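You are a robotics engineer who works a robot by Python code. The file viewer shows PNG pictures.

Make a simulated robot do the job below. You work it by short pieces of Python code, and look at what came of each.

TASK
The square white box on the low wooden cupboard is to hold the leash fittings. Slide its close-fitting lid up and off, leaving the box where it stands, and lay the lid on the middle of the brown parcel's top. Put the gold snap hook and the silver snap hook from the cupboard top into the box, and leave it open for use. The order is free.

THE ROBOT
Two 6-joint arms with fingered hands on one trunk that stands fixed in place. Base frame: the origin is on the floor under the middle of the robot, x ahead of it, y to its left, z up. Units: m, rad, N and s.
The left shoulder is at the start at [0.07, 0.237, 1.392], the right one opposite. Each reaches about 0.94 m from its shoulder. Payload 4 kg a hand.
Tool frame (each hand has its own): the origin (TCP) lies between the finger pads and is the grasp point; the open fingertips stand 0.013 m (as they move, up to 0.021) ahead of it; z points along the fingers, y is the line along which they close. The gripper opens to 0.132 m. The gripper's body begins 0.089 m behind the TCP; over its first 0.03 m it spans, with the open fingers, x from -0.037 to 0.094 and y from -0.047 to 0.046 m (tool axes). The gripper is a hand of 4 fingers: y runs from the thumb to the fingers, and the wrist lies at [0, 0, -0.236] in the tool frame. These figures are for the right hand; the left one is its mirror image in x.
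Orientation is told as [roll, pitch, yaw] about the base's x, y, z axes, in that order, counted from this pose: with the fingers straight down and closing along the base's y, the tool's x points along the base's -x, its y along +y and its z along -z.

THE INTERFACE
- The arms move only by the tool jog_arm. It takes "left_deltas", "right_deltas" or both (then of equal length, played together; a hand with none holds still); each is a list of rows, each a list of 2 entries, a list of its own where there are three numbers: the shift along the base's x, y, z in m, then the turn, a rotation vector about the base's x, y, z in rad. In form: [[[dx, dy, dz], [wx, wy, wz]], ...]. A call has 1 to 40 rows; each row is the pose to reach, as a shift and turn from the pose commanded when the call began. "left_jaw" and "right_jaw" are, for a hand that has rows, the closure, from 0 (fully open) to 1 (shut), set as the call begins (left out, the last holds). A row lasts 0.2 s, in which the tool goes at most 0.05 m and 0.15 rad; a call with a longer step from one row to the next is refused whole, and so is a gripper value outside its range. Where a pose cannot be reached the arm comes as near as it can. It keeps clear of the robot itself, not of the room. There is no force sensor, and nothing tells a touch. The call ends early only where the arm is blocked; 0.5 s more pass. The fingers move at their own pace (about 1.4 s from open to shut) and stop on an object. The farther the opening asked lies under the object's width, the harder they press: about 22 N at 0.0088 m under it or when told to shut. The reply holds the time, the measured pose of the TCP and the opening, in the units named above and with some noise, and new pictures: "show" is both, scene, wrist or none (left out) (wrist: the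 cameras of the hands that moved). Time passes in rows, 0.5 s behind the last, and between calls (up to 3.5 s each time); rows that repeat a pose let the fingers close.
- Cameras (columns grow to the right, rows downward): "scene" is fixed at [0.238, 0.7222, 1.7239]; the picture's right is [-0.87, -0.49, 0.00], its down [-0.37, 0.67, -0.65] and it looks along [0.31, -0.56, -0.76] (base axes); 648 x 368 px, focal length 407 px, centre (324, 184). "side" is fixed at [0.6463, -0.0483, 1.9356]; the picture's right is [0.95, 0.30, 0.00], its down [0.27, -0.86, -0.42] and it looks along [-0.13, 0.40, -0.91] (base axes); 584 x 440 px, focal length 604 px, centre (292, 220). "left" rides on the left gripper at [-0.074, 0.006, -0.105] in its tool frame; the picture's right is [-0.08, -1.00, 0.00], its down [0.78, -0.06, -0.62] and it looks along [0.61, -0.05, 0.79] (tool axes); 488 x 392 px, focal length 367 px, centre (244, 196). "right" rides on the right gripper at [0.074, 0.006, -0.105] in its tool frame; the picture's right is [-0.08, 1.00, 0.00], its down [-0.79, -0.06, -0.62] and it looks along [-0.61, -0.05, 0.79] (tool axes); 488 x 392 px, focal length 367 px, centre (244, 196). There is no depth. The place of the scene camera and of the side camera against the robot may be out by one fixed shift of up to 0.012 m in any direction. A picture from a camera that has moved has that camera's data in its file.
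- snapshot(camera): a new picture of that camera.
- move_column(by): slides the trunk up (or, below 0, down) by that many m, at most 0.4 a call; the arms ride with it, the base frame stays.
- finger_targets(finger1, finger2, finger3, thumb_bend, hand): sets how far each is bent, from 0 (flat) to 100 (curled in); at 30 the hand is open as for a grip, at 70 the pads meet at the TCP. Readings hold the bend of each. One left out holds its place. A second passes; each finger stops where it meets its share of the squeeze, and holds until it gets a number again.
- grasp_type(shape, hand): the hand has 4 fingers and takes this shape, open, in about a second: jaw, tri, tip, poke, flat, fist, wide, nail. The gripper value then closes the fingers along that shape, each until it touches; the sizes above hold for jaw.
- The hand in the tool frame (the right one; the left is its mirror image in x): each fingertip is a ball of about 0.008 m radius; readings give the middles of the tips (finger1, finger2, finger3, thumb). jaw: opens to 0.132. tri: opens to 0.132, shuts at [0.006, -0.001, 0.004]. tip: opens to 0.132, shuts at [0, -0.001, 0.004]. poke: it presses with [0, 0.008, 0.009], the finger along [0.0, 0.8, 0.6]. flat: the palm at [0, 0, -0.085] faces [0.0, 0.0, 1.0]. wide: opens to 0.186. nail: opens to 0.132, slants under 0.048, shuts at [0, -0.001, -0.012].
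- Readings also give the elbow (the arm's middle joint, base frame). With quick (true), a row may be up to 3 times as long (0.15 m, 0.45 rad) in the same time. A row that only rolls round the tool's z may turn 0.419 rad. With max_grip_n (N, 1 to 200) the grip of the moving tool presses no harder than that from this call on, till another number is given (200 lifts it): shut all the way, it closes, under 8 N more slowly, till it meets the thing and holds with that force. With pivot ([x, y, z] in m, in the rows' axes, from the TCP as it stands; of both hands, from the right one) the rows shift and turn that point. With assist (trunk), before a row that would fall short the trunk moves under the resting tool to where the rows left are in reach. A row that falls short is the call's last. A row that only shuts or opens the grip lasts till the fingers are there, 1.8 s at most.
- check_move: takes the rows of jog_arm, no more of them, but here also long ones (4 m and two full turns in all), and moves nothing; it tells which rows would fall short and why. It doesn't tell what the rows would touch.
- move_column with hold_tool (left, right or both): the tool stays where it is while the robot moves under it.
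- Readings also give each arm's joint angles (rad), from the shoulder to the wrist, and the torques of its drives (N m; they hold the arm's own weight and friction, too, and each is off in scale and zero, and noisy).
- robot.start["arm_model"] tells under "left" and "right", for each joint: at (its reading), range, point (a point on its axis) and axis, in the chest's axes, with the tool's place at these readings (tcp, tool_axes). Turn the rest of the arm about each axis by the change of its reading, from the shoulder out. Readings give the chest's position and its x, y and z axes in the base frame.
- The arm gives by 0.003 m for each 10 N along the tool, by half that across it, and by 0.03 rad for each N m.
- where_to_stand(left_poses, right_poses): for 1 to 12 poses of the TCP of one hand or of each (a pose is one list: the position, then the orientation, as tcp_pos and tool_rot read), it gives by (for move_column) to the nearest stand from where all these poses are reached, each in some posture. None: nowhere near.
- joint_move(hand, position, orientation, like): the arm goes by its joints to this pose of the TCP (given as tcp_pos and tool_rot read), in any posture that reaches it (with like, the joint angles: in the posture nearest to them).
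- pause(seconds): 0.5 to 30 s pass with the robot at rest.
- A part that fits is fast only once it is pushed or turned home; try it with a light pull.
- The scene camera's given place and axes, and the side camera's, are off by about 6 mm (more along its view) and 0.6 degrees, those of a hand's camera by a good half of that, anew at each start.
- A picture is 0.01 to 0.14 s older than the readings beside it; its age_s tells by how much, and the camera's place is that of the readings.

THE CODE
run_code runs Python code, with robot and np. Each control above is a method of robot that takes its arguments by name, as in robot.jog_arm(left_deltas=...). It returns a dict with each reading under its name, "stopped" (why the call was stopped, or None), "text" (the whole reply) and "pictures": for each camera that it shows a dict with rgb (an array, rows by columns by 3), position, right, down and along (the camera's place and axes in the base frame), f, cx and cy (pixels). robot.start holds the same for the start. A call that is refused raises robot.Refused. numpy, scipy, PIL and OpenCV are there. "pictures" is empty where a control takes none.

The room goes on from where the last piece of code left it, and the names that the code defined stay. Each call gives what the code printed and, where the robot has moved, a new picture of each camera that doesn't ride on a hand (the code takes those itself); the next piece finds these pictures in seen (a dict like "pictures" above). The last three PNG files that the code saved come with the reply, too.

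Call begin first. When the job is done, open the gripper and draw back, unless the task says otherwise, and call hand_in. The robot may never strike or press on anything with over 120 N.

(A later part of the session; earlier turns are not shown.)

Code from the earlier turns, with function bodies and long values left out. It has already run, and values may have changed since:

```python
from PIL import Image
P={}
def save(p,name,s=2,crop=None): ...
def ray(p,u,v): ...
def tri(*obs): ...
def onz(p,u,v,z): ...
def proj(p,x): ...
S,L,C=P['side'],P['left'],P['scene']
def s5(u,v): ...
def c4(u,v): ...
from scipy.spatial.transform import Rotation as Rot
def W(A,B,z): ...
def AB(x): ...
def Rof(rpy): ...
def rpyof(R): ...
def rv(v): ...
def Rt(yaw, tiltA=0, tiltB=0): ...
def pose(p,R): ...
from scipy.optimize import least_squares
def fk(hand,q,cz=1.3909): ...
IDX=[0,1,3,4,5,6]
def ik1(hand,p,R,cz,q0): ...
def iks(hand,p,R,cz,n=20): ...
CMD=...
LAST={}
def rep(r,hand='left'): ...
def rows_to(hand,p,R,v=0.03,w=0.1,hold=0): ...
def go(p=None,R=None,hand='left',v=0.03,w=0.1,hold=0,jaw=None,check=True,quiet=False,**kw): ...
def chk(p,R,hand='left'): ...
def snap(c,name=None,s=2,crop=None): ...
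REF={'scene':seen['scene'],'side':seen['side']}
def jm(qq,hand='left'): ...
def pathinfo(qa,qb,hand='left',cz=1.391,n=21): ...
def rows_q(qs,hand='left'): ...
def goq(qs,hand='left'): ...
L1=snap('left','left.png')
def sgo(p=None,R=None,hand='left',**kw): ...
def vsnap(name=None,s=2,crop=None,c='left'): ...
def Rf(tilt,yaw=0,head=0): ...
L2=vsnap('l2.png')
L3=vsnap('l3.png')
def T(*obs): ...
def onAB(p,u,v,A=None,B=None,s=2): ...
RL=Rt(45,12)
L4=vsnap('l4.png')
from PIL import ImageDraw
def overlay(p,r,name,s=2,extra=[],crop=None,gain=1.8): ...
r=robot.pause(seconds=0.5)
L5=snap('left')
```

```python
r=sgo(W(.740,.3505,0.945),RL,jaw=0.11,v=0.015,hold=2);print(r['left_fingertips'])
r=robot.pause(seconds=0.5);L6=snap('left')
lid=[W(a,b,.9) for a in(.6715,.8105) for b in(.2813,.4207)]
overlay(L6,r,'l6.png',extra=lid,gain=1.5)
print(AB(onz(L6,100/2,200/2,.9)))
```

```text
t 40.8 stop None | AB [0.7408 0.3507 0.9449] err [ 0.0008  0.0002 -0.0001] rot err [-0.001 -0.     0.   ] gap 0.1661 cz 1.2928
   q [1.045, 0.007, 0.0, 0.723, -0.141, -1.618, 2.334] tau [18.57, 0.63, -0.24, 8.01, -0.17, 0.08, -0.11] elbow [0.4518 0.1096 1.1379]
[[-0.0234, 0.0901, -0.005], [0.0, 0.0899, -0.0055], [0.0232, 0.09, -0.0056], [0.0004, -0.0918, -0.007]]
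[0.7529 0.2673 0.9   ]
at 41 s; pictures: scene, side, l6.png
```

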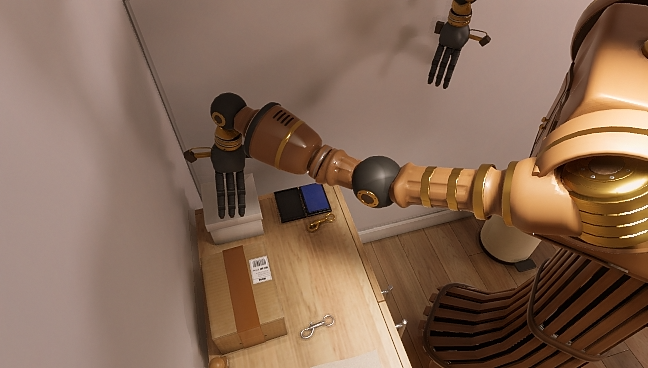

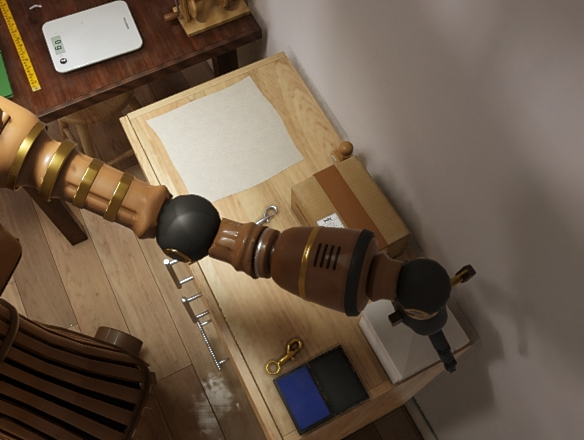

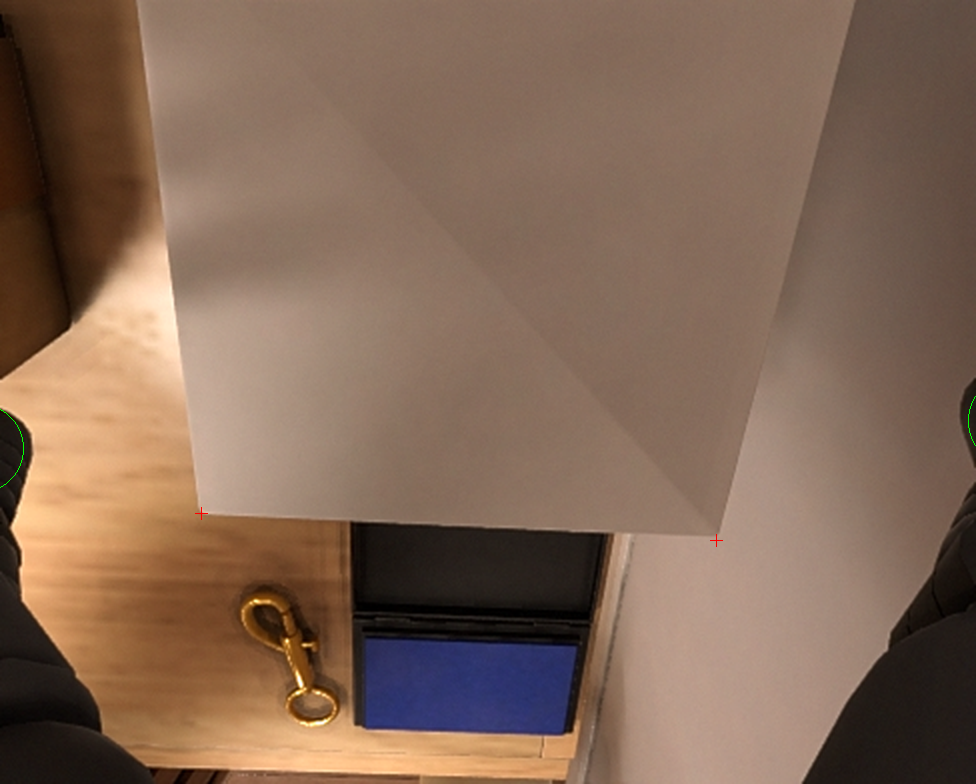

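```python
RL=rv([0,0,np.radians(0.3)])@Rt(45,12)
r=sgo(W(.741,.3505,0.890),RL,v=0.008,hold=1)
r=go(jaw=0.2,hold=3);print(r['left_fingertips'])
r=robot.pause(seconds=0.5);L7=snap('left');overlay(L7,r,'l7.png',extra=lid,gain=1.5)
C7=snap('scene','c7.png',7,(175,130,305,260));S7=snap('side','s7.png',6,(340,250,500,400))
```

```text
t 43.0 stop None | AB [0.7406 0.3499 0.8897] err [-0.0004 -0.0006 -0.0003] rot err [-0.001  0.002  0.003] gap 0.1666 cz 1.2928
   q [1.035, 0.009, 0.0, 0.583, -0.143, -1.47, 2.361] tau [18.72, -0.43, -0.04, 8.06, -0.18, 0.12, -0.08] elbow [0.4496 0.1048 1.1372]
t 44.8 stop None | AB [0.7403 0.3499 0.8899] err [-0.0007 -0.0006 -0.0001] rot err [-0.001  0.002  0.003] gap 0.1477 cz 1.2928
   q [1.033, 0.009, 0.0, 0.585, -0.143, -1.471, 2.361] tau [19.06, 0.21, -0.04, 7.69, -0.11, 0.21, -0.05] elbow [0.4496 0.1048 1.1372]
[[-0.0233, 0.082, 0.0005], [0.0002, 0.0825, 0.0009], [0.023, 0.0824, 0.0001], [0.0004, -0.0835, -0.0006]]
at 45 s; pictures: scene, side, l7.png, c7.png, s7.png
```

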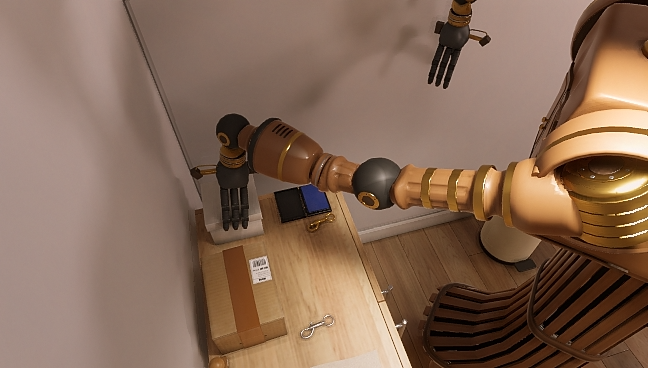

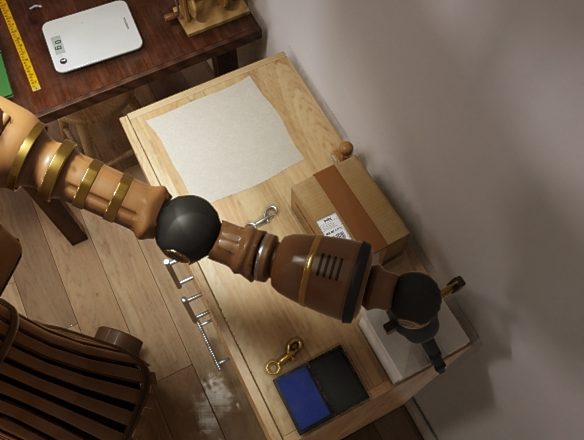

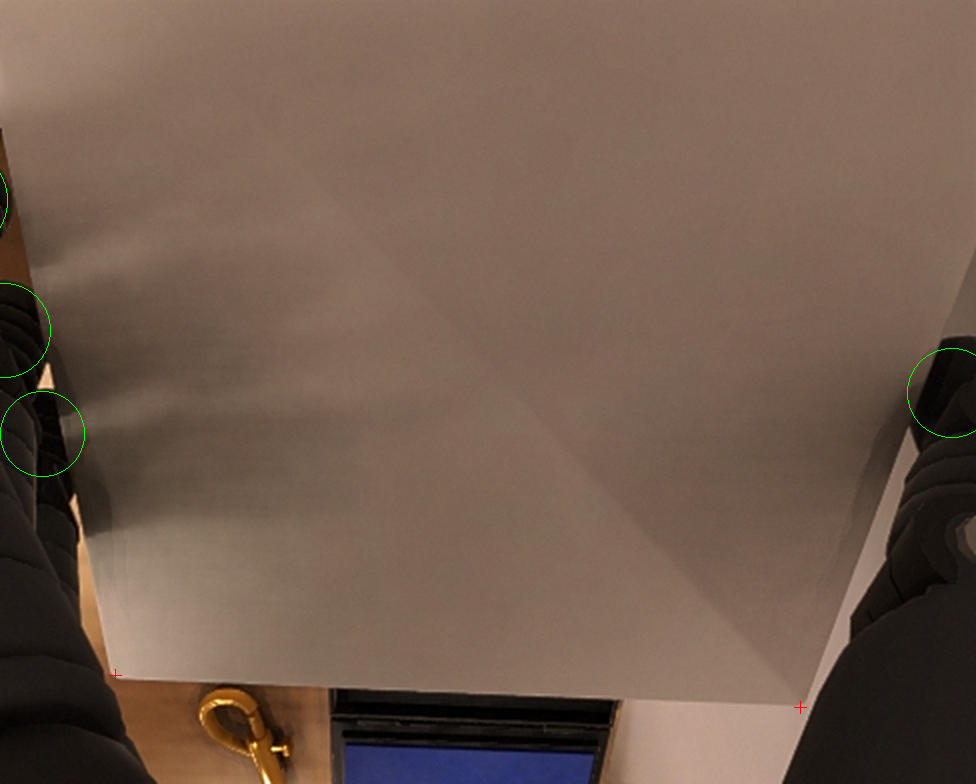

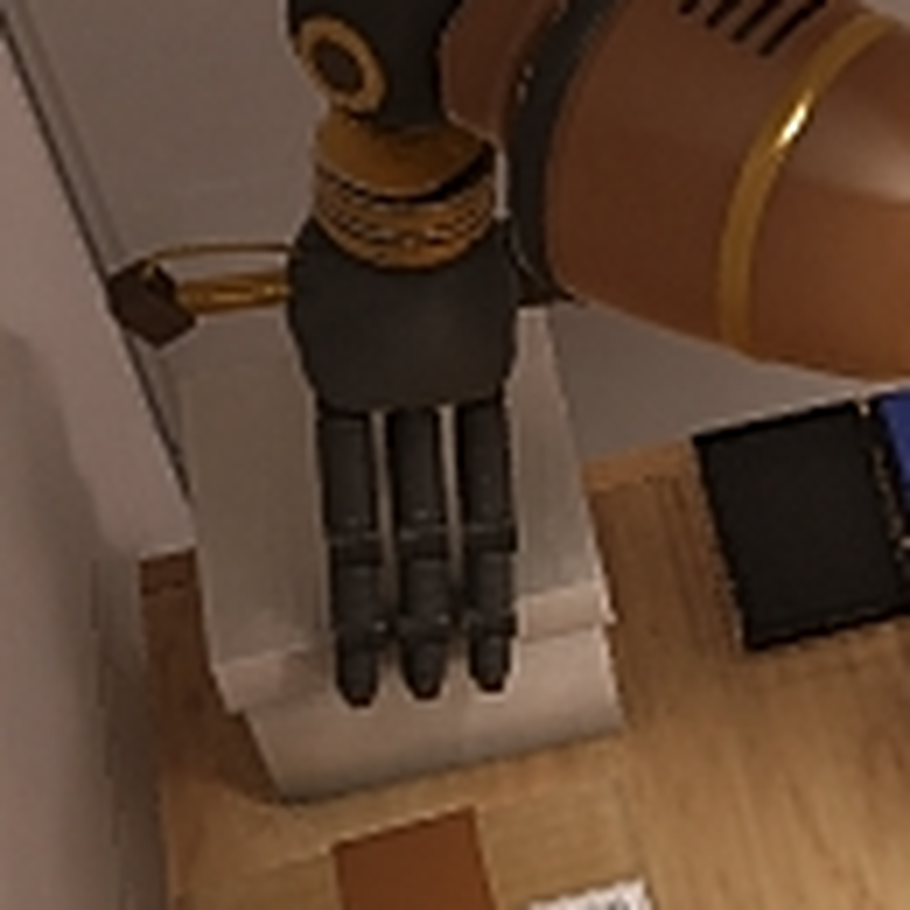

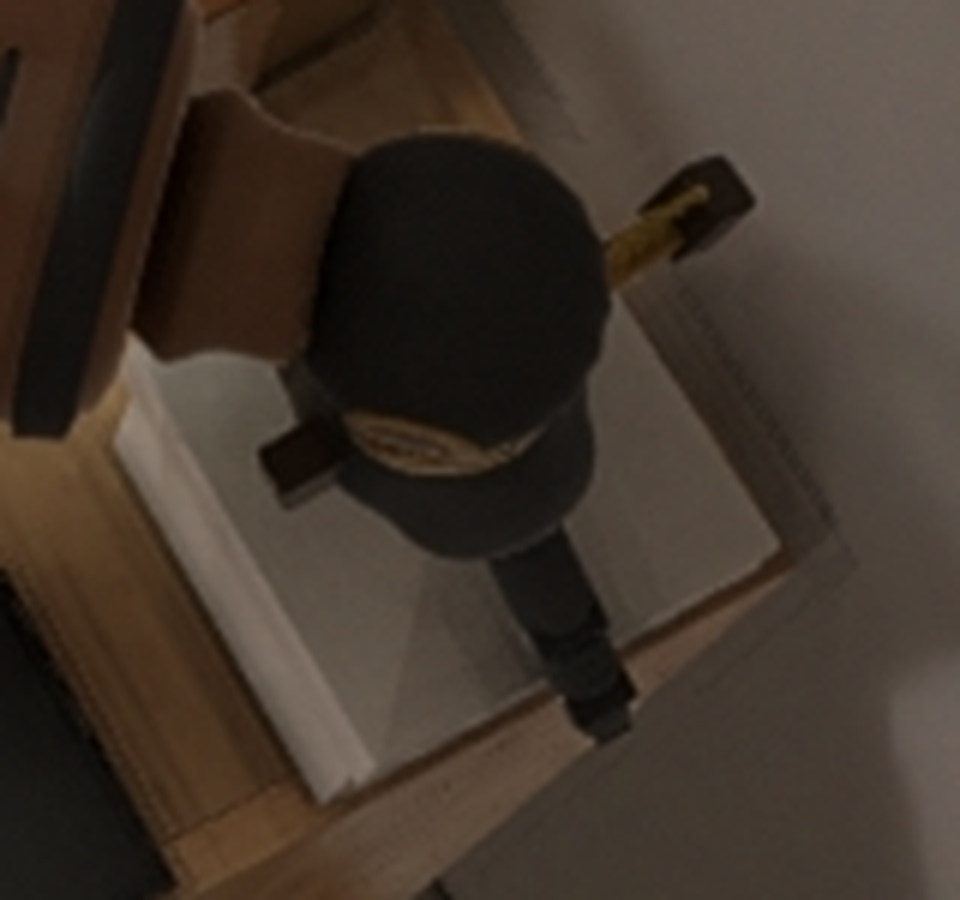

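```python
r=go(jaw=1.0,hold=6,max_grip_n=7);print(r['left_fingertips'],r['left_bend'])
r=robot.pause(seconds=0.5);rep(r);L8=snap('left');C8=snap('scene');S8=snap('side')
r=go(CMD['left'][0]+[0,0,0.006],v=0.001,hold=2);print(r['left_fingertips'])
r=robot.pause(seconds=0.5);L9=snap('left');C9=snap('scene');S9=snap('side')
def strip(ps,crop,s,name,gain=1.4):
    ims=[Image.fromarray(np.clip(np.asarray(p['rgb']).astype(float)*gain,0,255).astype(np.uint8)).crop(crop) for p in ps]
    ims=[i.resize((int(i.width*s),int(i.height*s)),Image.BICUBIC) for i in ims]
    o=Image.new('RGB',(sum(i.width for i in ims),ims[0].height));x=0
    for i in ims:o.paste(i,(x,0));x+=i.width
    o.save(name)
strip([C7,C8,C9],(195,190,275,255),6,'c.png');strip([S7,S8,S9],(350,300,480,395),4,'s.png');strip([L8,L9],(0,0,488,392),1.5,'l.png')
```

```text
t 47.1 stop None | AB [0.7401 0.3494 0.8905] err [-0.0009 -0.0011  0.0005] rot err [-0.001  0.002  0.003] gap 0.1375 cz 1.2928
   q [1.037, 0.007, 0.0, 0.581, -0.145, -1.473, 2.361] tau [17.93, -0.33, -0.13, 6.85, -0.02, 0.05, -0.03] elbow [0.4445 0.1075 1.1362]
[[-0.023, 0.0749, 0.0045], [-0.0004, 0.0766, 0.0038], [0.0228, 0.0771, 0.0023], [-0.0005, -0.0816, -0.0003]] [29.0, 28.0, 26.0, 17.0]
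t 47.6 stop None | AB [0.7401 0.3495 0.8905] err [-0.0009 -0.001   0.0005] rot err [-0.001  0.002  0.003] gap 0.1375 cz 1.2928
   q [1.037, 0.007, 0.0, 0.581, -0.145, -1.473, 2.361] tau [17.48, 0.03, -0.16, 6.88, 0.0, 0.06, -0.02] elbow [0.4445 0.1075 1.1362]
t 49.5 stop None | AB [0.741  0.3514 0.8954] err [-0.      0.0009 -0.0006] rot err [-0.     0.002  0.004] gap 0.1375 cz 1.2928
   q [1.04, 0.007, 0.0, 0.59, -0.143, -1.482, 2.361] tau [18.97, -0.06, -0.29, 7.72, -0.12, 0.21, -0.05] elbow [0.4488 0.1105 1.1375]
[[-0.023, 0.0749, 0.0045], [-0.0004, 0.0766, 0.0038], [0.0226, 0.0774, 0.003], [-0.0005, -0.0816, -0.0003]]
at 50 s; pictures: scene, side, c.png, s.png, l.png
```

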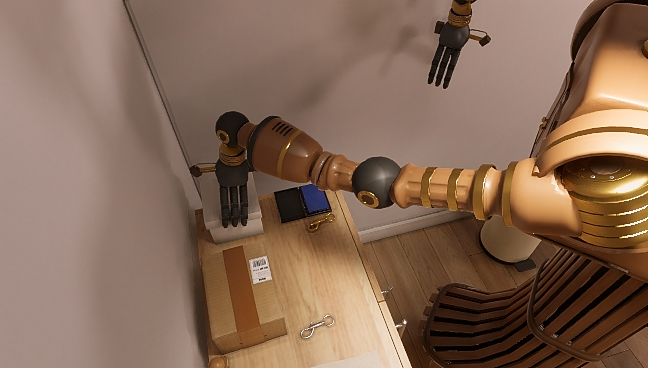

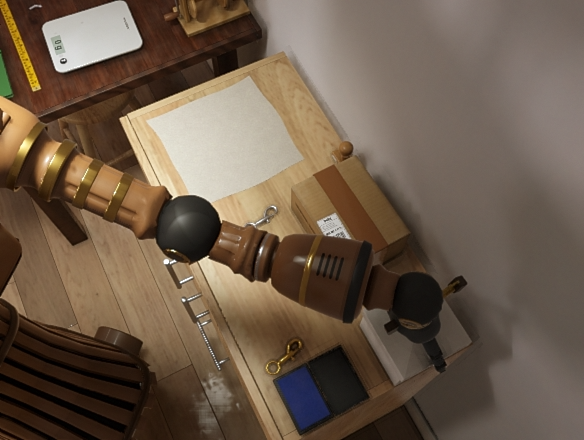

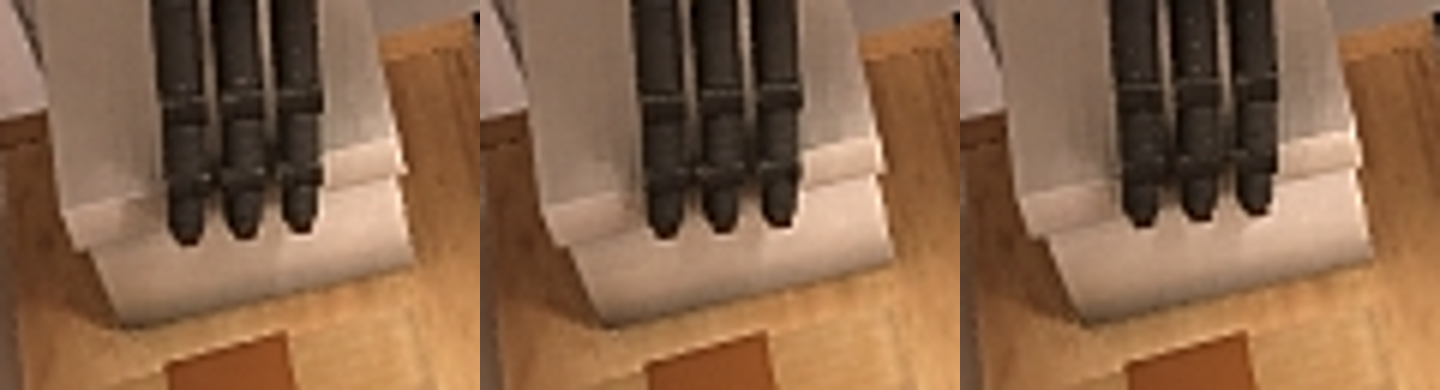

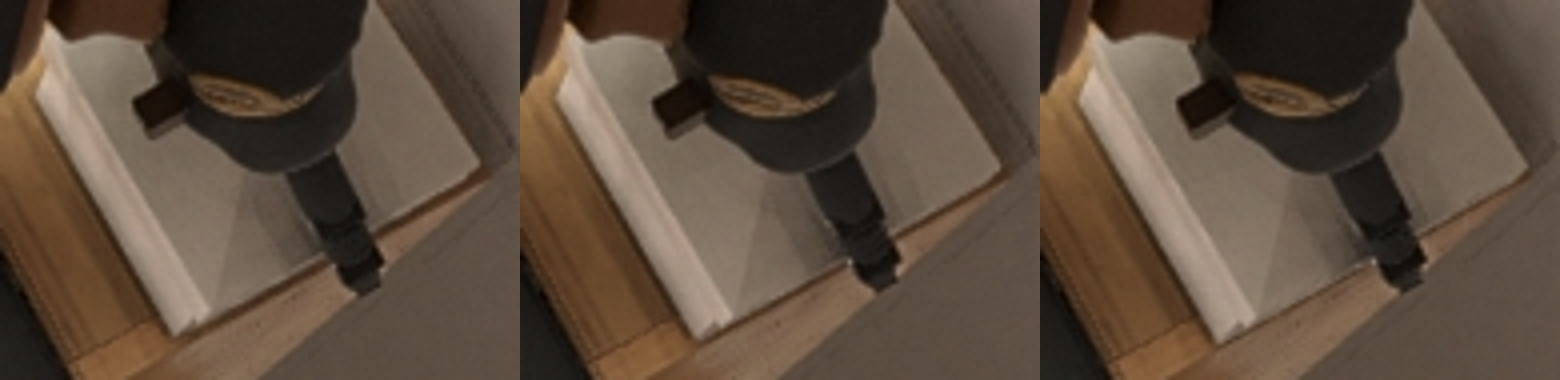

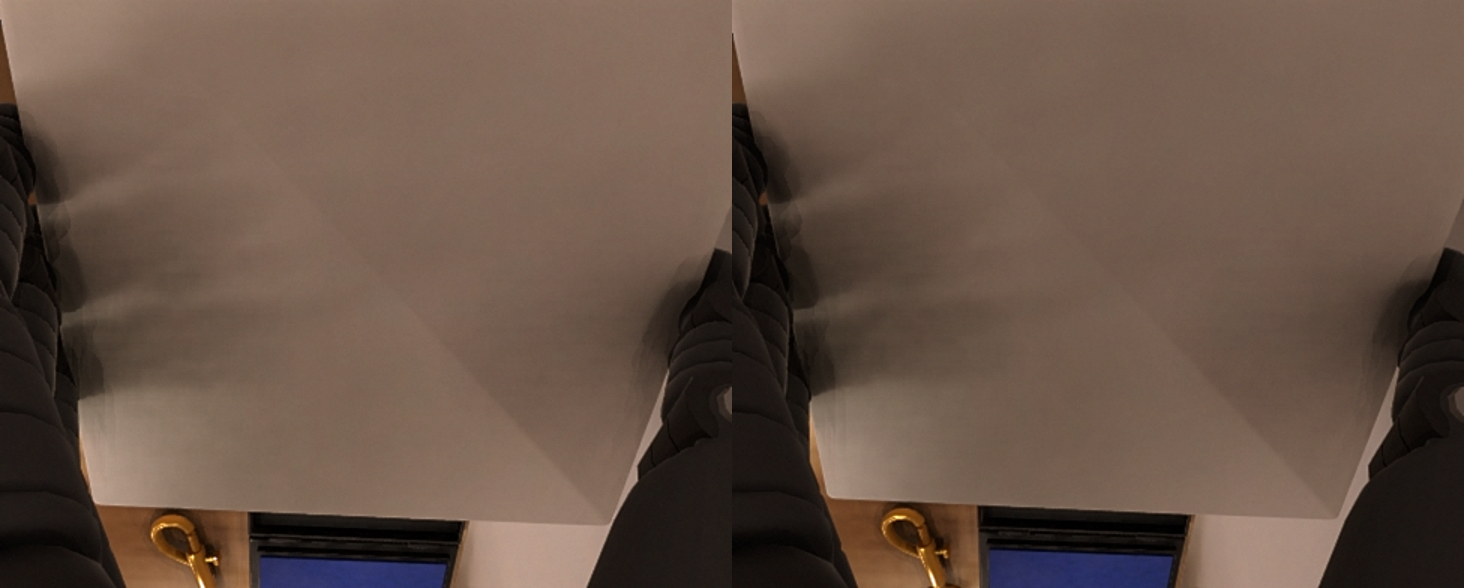

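```python
r=go(CMD['left'][0]+[0,0,0.008],v=0.001,hold=2);print(r['left_fingertips'])
r=robot.pause(seconds=0.5);L10=snap('left');C10=snap('scene');S10=snap('side')
strip([C8,C9,C10],(195,190,275,255),6,'c.png');strip([S8,S9,S10],(350,300,480,395),4,'s.png');strip([L9,L10],(0,0,488,392),1.5,'l.png')
```

```text
t 52.1 stop None | AB [0.7403 0.3506 0.9025] err [-0.0007  0.0001 -0.0015] rot err [-0.002  0.002  0.001] gap 0.1376 cz 1.2928
   q [1.026, 0.007, 0.0, 0.639, -0.143, -1.517, 2.356] tau [18.99, 0.68, -0.25, 7.44, -0.14, 0.18, -0.06] elbow [0.4478 0.1112 1.1347]
[[-0.023, 0.0749, 0.0045], [-0.0004, 0.0766, 0.0038], [0.0225, 0.078, 0.0023], [-0.0005, -0.0816, -0.0003]]
at 53 s; pictures: scene, side, c.png, s.png, l.png
```

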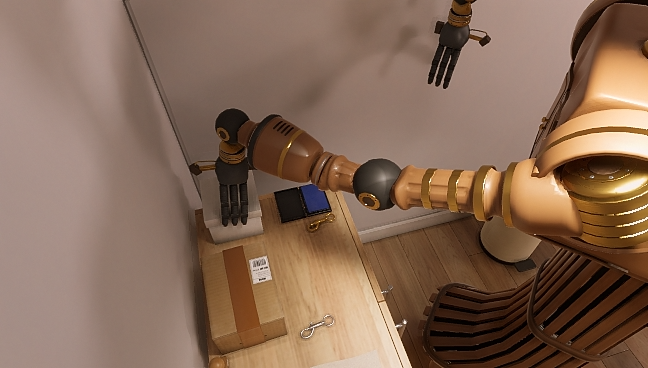

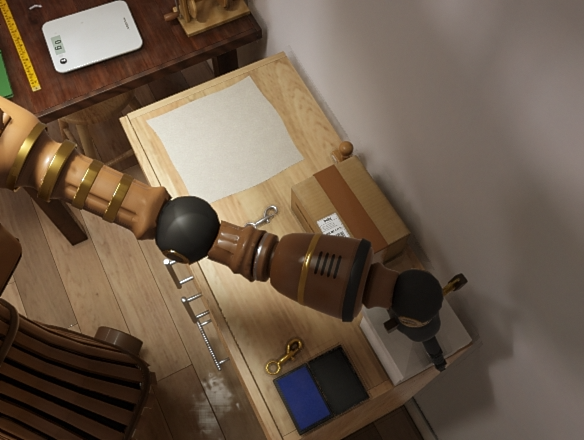

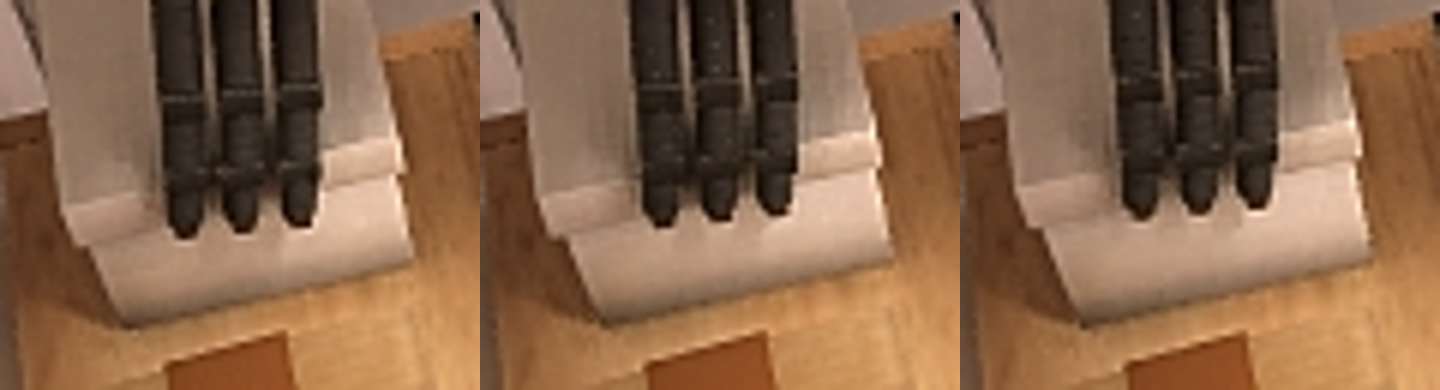

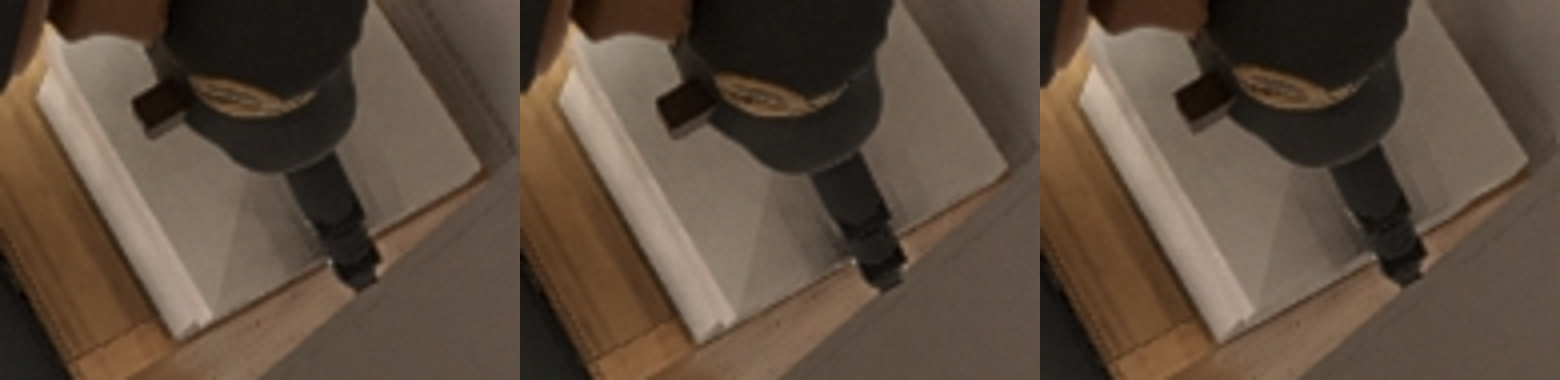

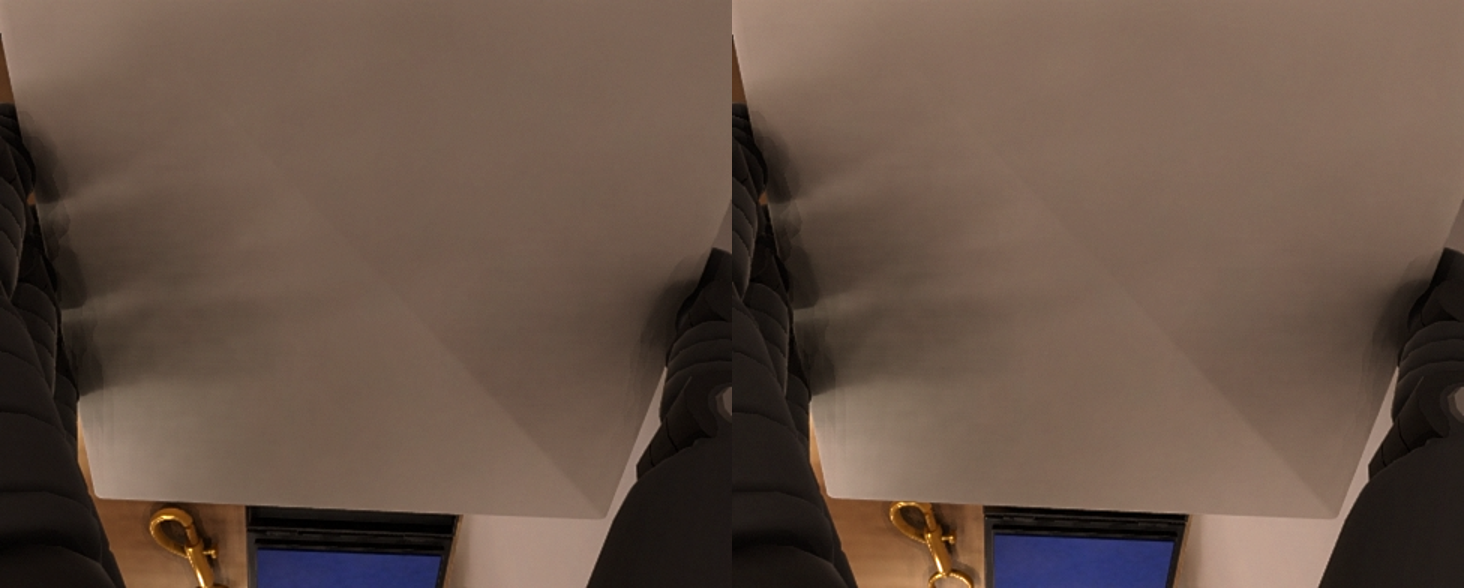

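```python
r=go(CMD['left'][0]+[0,0,0.012],v=0.001,hold=2)
r=robot.pause(seconds=0.5);L11=snap('left');C11=snap('scene');S11=snap('side')
r=go(CMD['left'][0]+[0,0,0.010],v=0.001,hold=2);print(r['left_fingertips'])
r=robot.pause(seconds=0.5);L12=snap('left');C12=snap('scene');S12=snap('side')
strip([C10,C11,C12],(195,190,275,255),6,'c.png');strip([S10,S11,S12],(350,300,480,395),4,'s.png');strip([L11,L12],(0,0,488,392),1.5,'l.png')
```

```text
t 55.5 stop None | AB [0.7401 0.3495 0.9156] err [-0.0009 -0.001  -0.0004] rot err [-0.002 -0.002 -0.   ] gap 0.1382 cz 1.2928
   q [1.03, 0.007, 0.0, 0.668, -0.143, -1.55, 2.351] tau [19.27, 0.64, -0.15, 7.61, -0.16, 0.2, -0.03] elbow [0.4478 0.1112 1.1347]
t 58.6 stop None | AB [0.7412 0.35   0.9256] err [ 0.0002 -0.0005 -0.0004] rot err [-0.001  0.001  0.002] gap 0.1382 cz 1.2928
   q [1.038, 0.007, 0.0, 0.684, -0.143, -1.574, 2.347] tau [19.19, -0.16, -0.15, 7.57, -0.15, 0.22, -0.05] elbow [0.4471 0.1068 1.1346]
[[-0.0223, 0.0759, 0.0042], [-0.0002, 0.0772, 0.0041], [0.0225, 0.078, 0.0023], [-0.0002, -0.0807, -0.0005]]
at 59 s; pictures: scene, side, c.png, s.png, l.png
```

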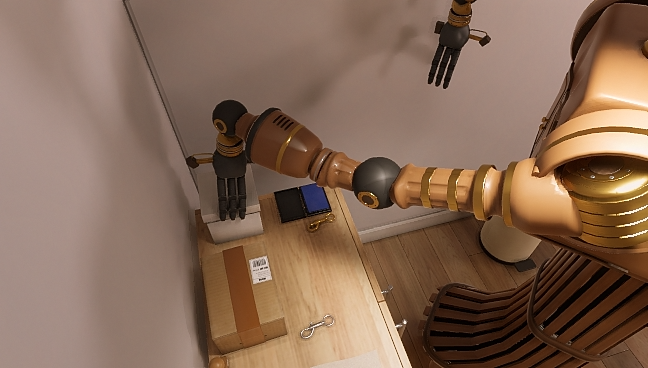

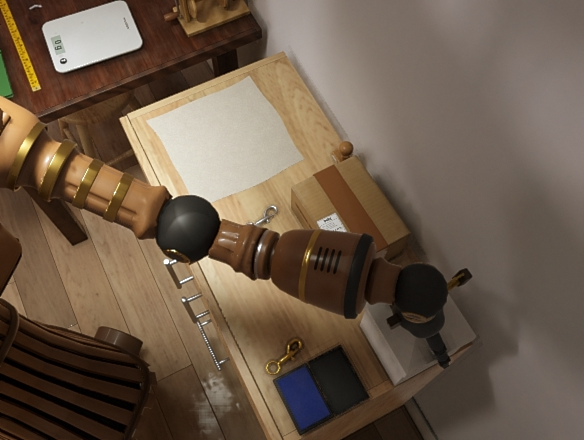

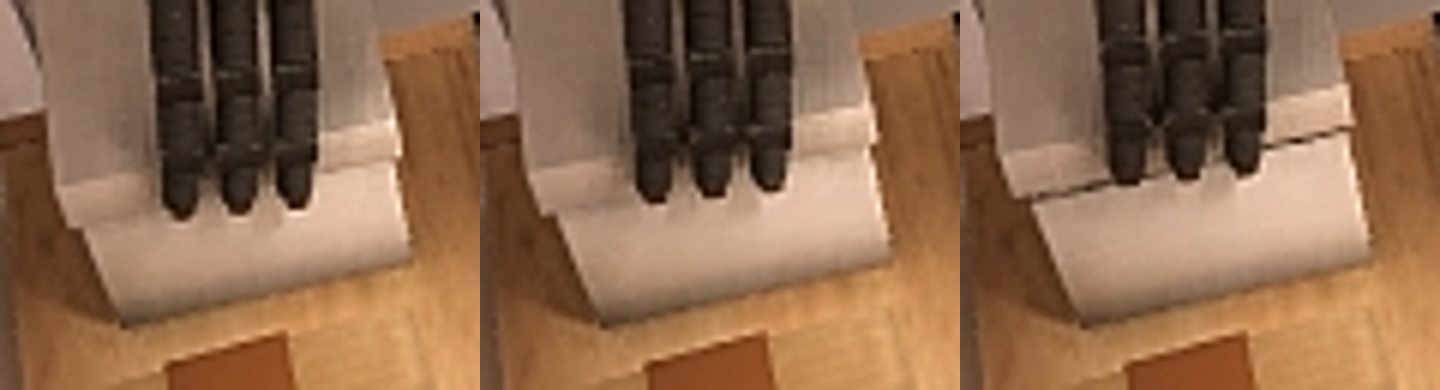

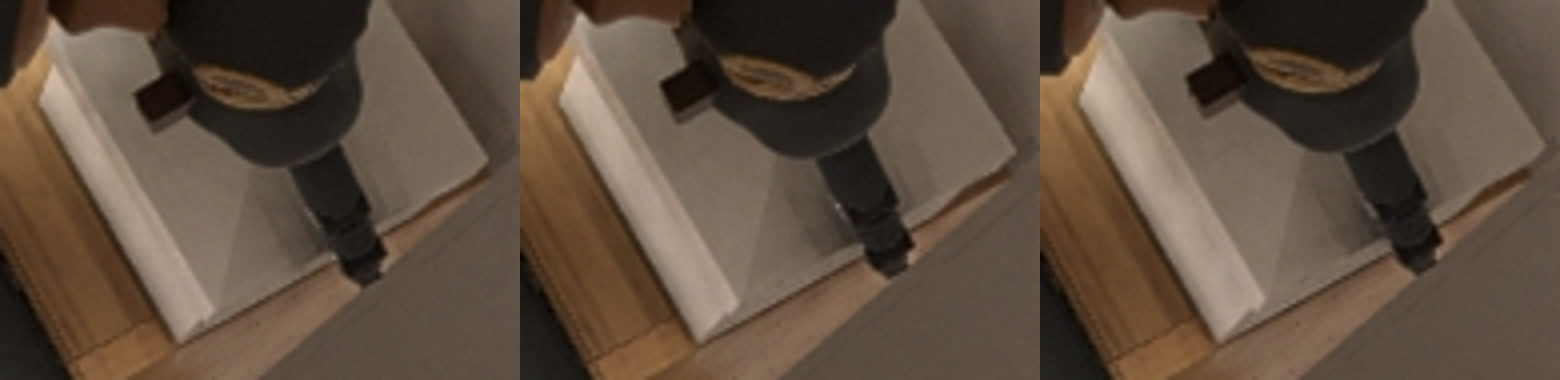

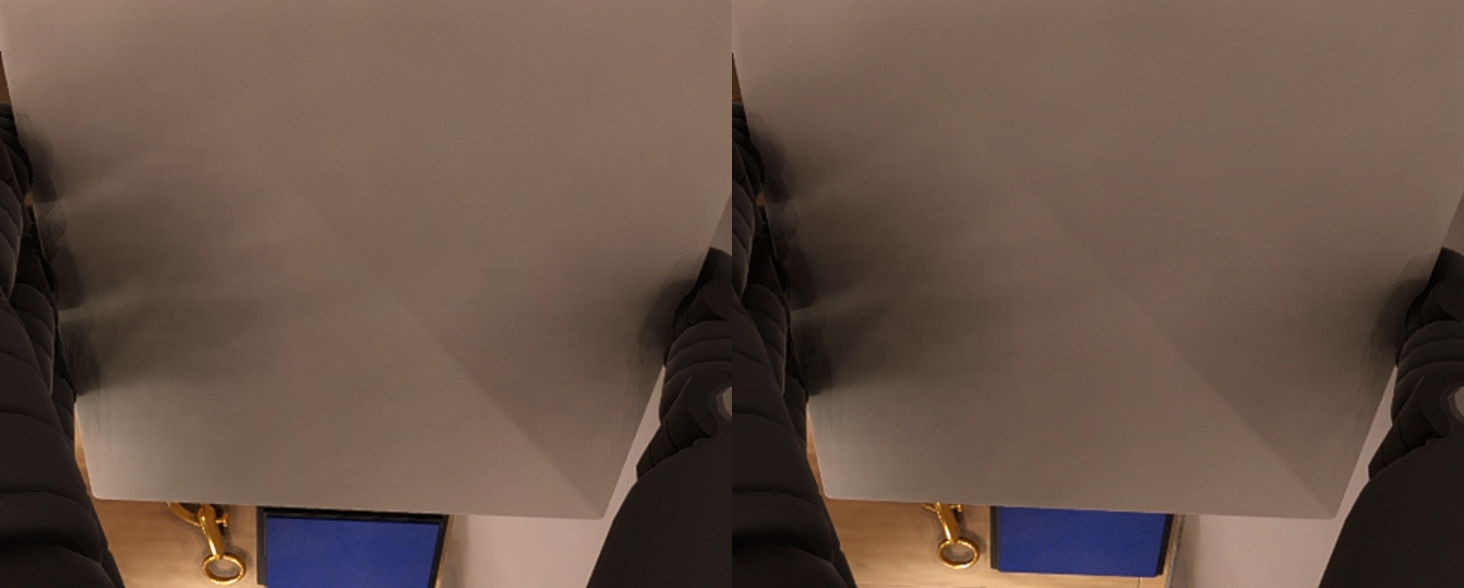

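```python
r=sgo(W(.741,.3505,0.955),v=0.004,hold=1)
print('parcel near-right top',T((L1,536,668),(L4,5,357)),T((L1,536,668),(L4,5,357),(L3,295,722)))
print('tape right/near',T((L1,455,586),(L3,228,647)))
print('parcel near-right foot',T((L1,568,727),(L4,133,268)))
C0=REF['scene3']
save(C0,'c.png',8,(190,230,300,365))
save(L1,'l.png',4,(100,220,330,392))
```

```text
t 61.2 stop None | AB [0.7404 0.3501 0.9542] err [-0.0006 -0.0004 -0.0008] rot err [-0.001  0.001  0.002] gap 0.1382 cz 1.2928
   q [1.051, 0.007, 0.0, 0.74, -0.143, -1.642, 2.337] tau [19.25, -0.03, -0.19, 7.58, -0.14, 0.25, -0.02] elbow [0.4503 0.1137 1.142 ]
parcel near-right top (array([0.68  , 0.2019, 0.8975]), [0.0013, 0.0013]) (array([0.6838, 0.2114, 0.8902]), [0.0082, 0.0132, 0.0198])
tape right/near (array([0.7334, 0.2135, 0.8701]), [0.0128, 0.0128])
parcel near-right foot (array([0.6808, 0.2015, 0.799 ]), [0.0004, 0.0004])
at 61 s; pictures: scene, side, c.png, l.png
```

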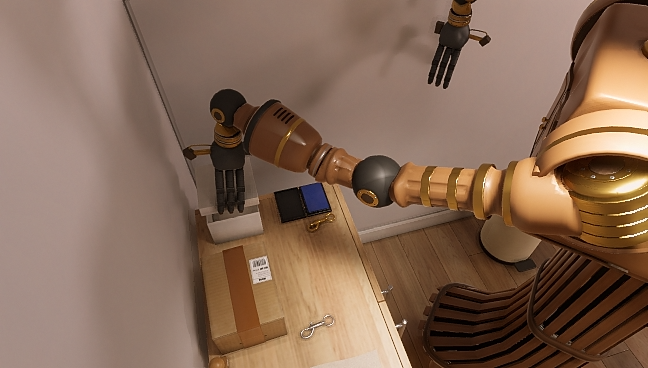

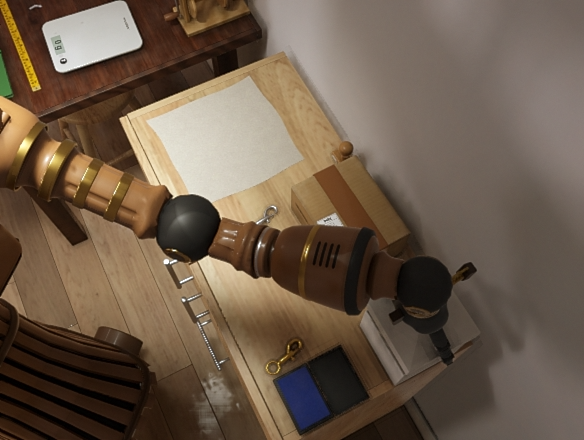

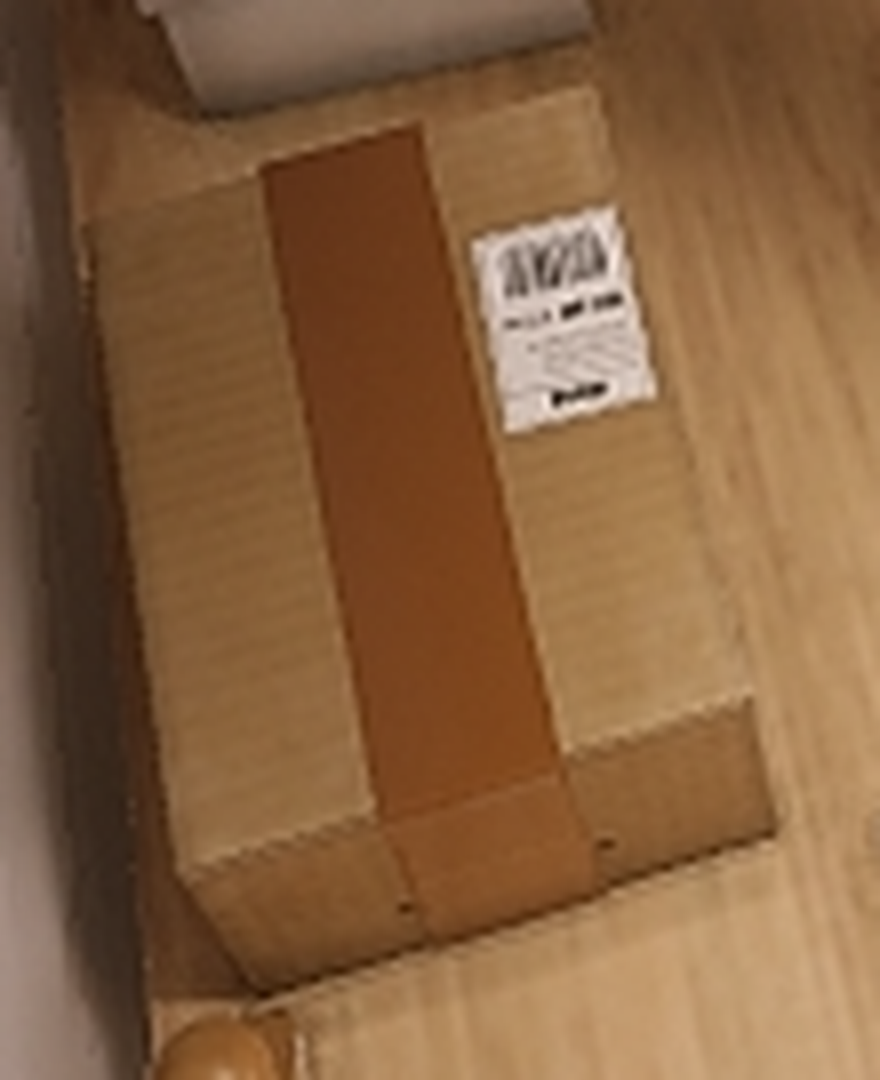

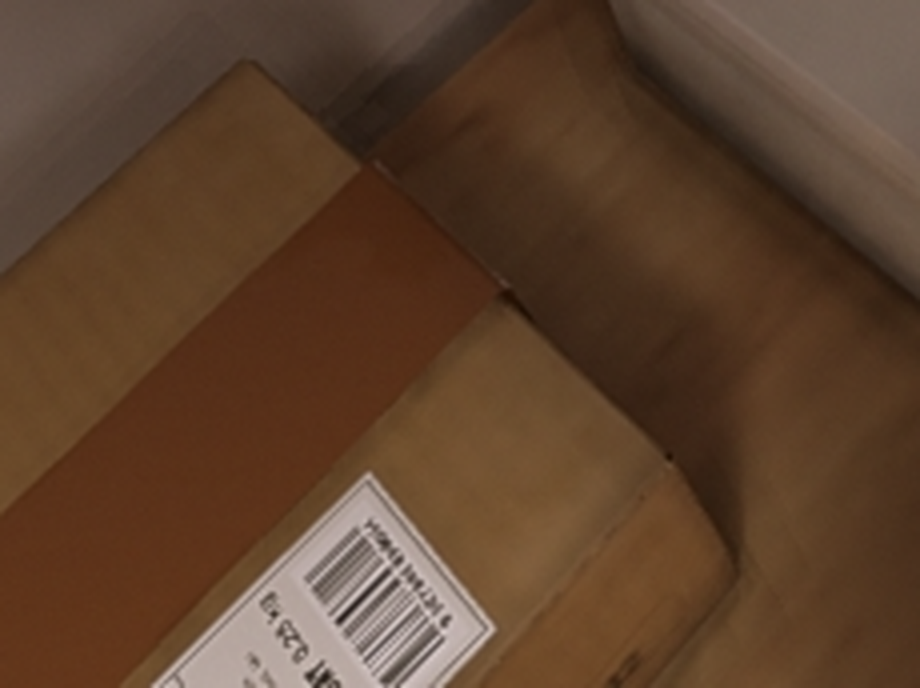

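```python
def c7(u,v): return (185+u/7,160+v/7)
def c8(u,v): return (190+u/8,230+v/8)
def h(u,v): return (u/2,v/2)
L0=P['left']
OBS={
'lidN':[('S',s5(556,888)),('C',c7(531,375)),(L1,h(684,538)),(L2,h(440,515)),(L3,h(434,671)),(L4,h(257,399)),(L6,h(201,514))],
'lidL':[('S',s5(880,725)),('C',c7(143,457)),(L1,h(468,376)),(L2,h(182,257)),(L3,h(173,376))],
'lidF':[('S',s5(1100,1055)),('C',c7(110,170)),(L2,h(463,120)),(L3,h(463,134))],
'lidR':[('S',s5(757,1245)),('C',c7(473,92)),(L2,h(722,292)),(L3,h(714,404)),(L4,h(678,418)),(L6,h(720,536))],
'pLN':[('S',s5(208,290)),('C',c8(752,693))],
'pLF':[('S',s5(535,130)),('C',c8(187,872))],
'pRF':[('S',s5(800,515)),('C',c8(90,222)),(L1,(100+248/4,220+58/4))],
'pRN':[('S',s5(467,692)),('C',c8(598,87)),(L1,(100+670/4,220+458/4)),(L4,h(5,357))],
'labFR':[('S',s5(508,548)),('C',c8(472,243)),(L1,(100+369/4,220+472/4))],
'labNR':[('S',s5(412,592)),('C',c8(614,207)),(L1,(100+497/4,220+630/4))],
'labFL':[('S',s5(428,412)),('C',c8(506,434))],
'labNL':[('S',s5(333,455)),('C',c8(657,396))],
'pfootL':[('S',s5(205,390)),('C',c8(778,830))],
'pfootR':[('S',s5(455,775)),(L1,h(568,727)),(L4,h(133,268))],
'sring':[('S',(250,228)),('C',c4(634,602)),(L0,h(597,70))],
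'gring':[('S',s5(115,1187)),(L4,h(334,614)),(L6,h(313,705))],
'paper':[('S',(196,209.6)),('C',c4(829,718)),(L0,h(565,240))],
'pad2':[('S',s5(452,1075)),('C',c7(678,440)),(L2,h(568,685)),(L3,h(543,658))],
'pad3':[('S',s5(597,1340)),('C',c7(622,227)),(L2,h(738,506)),(L3,h(706,502))],
'pad1':[('S',s5(115,1253)),(L4,h(371,634)),(L6,h(355,726))],
}
def corr(p,d,local=False):
    M=np.array([p['right'],p['down'],p['along']]).T;M=Rot.from_matrix(M).as_matrix()
    q=dict(p);q['position']=np.array(p['position'])+M@d[:3];M=M@rv(d[3:]);q['right'],q['down'],q['along']=M.T;return q
def BA(OBS):
    names=list(OBS);X0=np.array([tri(*[({'S':S,'C':C}[c] if isinstance(c,str) else c,*uv) for c,uv in OBS[n]])[0] for n in names])
    def f(x):
        dS,dC,dL=x[:6],x[6:12],x[12:18];X=x[18:].reshape(-1,3);cs={'S':corr(S,dS),'C':corr(C,dC)};out=[]
        for n,Xi in zip(names,X):
            for c,uv in OBS[n]:
                if isinstance(c,str): out+=list((proj(cs[c],Xi)-uv)/0.5)
                else: out+=list((proj(corr(c,dL),Xi)-uv)/1.5)
        return np.r_[out,dS[:3]/.009,dS[3:]/.01,dC[:3]/.009,dC[3:]/.01,dL[:3]/.002,dL[3:]/.005]
    s=least_squares(f,np.r_[np.zeros(18),X0.ravel()],loss='soft_l1')
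    print('rms',np.sqrt(np.mean(s.fun**2)),s.x[:18].reshape(3,6))
    return s.x[:6],s.x[6:12],s.x[12:18],dict(zip(names,s.x[18:].reshape(-1,3)))
dS,dC,dL,X=BA(OBS)
for n in X: print(n,AB(X[n]))
pc=np.mean([X[k] for k in('pLN','pLF','pRF','pRN')],0);lc=np.mean([X[k] for k in('lidN','lidL','lidF','lidR')],0)
print('parcel',AB(pc),'lid',AB(lc))
```

```text
rms 0.470038719765111 [[ 0.0041  0.0014 -0.0098 -0.0043 -0.0025 -0.0045]
 [-0.0023 -0.0009  0.0031 -0.0014 -0.0068  0.0021]
 [-0.0011 -0.0003  0.0021  0.001  -0.0004  0.0045]]
lidN [0.6732 0.2808 0.9005]
lidL [0.8101 0.2808 0.9007]
lidF [0.8119 0.4188 0.899 ]
lidR [0.6728 0.42   0.8984]
pLN [0.6743 0.0076 0.8948]
pLF [0.8228 0.0023 0.894 ]
pRF [0.8288 0.1958 0.8972]
pRN [0.6816 0.2009 0.8971]
labFR [0.7238 0.1574 0.8984]
labNR [0.6825 0.1572 0.8994]
labFL [0.7238 0.0952 0.9   ]
labNL [0.6824 0.0948 0.9008]
pfootL [0.6743 0.0057 0.8014]
pfootR [0.6835 0.2018 0.8017]
sring [0.5772 0.0086 0.8037]
gring [0.4925 0.2856 0.8049]
paper [ 0.4937 -0.0819  0.802 ]
pad2 [0.6248 0.3055 0.8025]
pad3 [0.6246 0.4154 0.8054]
pad1 [0.4817 0.3071 0.8073]
parcel [0.7519 0.1017 0.8958] lid [0.742  0.3501 0.8996]
at 61 s; pictures: none, as the robot has not moved
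```

```python
RP=rv([0,0,np.radians(1.8)])@RL
r=sgo(W(.751,.101,0.95),RP,v=0.012,hold=1)
r=sgo(W(.751,.101,0.924),RP,v=0.004,hold=1);print(r['left_fingertips'])
r=robot.pause(seconds=0.5);L13=snap('left','l.png',1.5);C13=snap('scene','c.png',7,(185,210,305,365));S13=snap('side','s.png',5,(270,130,500,400))
```

```text
t 65.7 stop None | AB [0.7509 0.0991 0.9478] err [-0.0001 -0.0019 -0.0022] rot err [-0.006  0.004 -0.004] gap 0.1368 cz 1.292
   q [0.532, 0.494, 0.0, 1.548, 0.332, -1.936, 2.311] tau [13.36, 8.68, -0.1, 6.39, -0.14, 0.15, -0.1] elbow [ 0.471  -0.106   1.0365]
t 67.5 stop None | AB [0.7503 0.1001 0.9237] err [-0.0007 -0.0009 -0.0003] rot err [ 0.002 -0.002 -0.001] gap 0.1368 cz 1.292
   q [0.494, 0.483, 0.0, 1.532, 0.318, -1.876, 2.311] tau [12.47, 8.65, -0.07, 6.59, -0.12, 0.23, -0.1] elbow [ 0.4612 -0.1106  1.0298]
[[-0.0223, 0.0759, 0.0042], [-0.0002, 0.0772, 0.0041], [0.0241, 0.0773, 0.0033], [-0.0001, -0.081, 0.0013]]
at 68 s; pictures: scene, side, l.png, c.png, s.png
```

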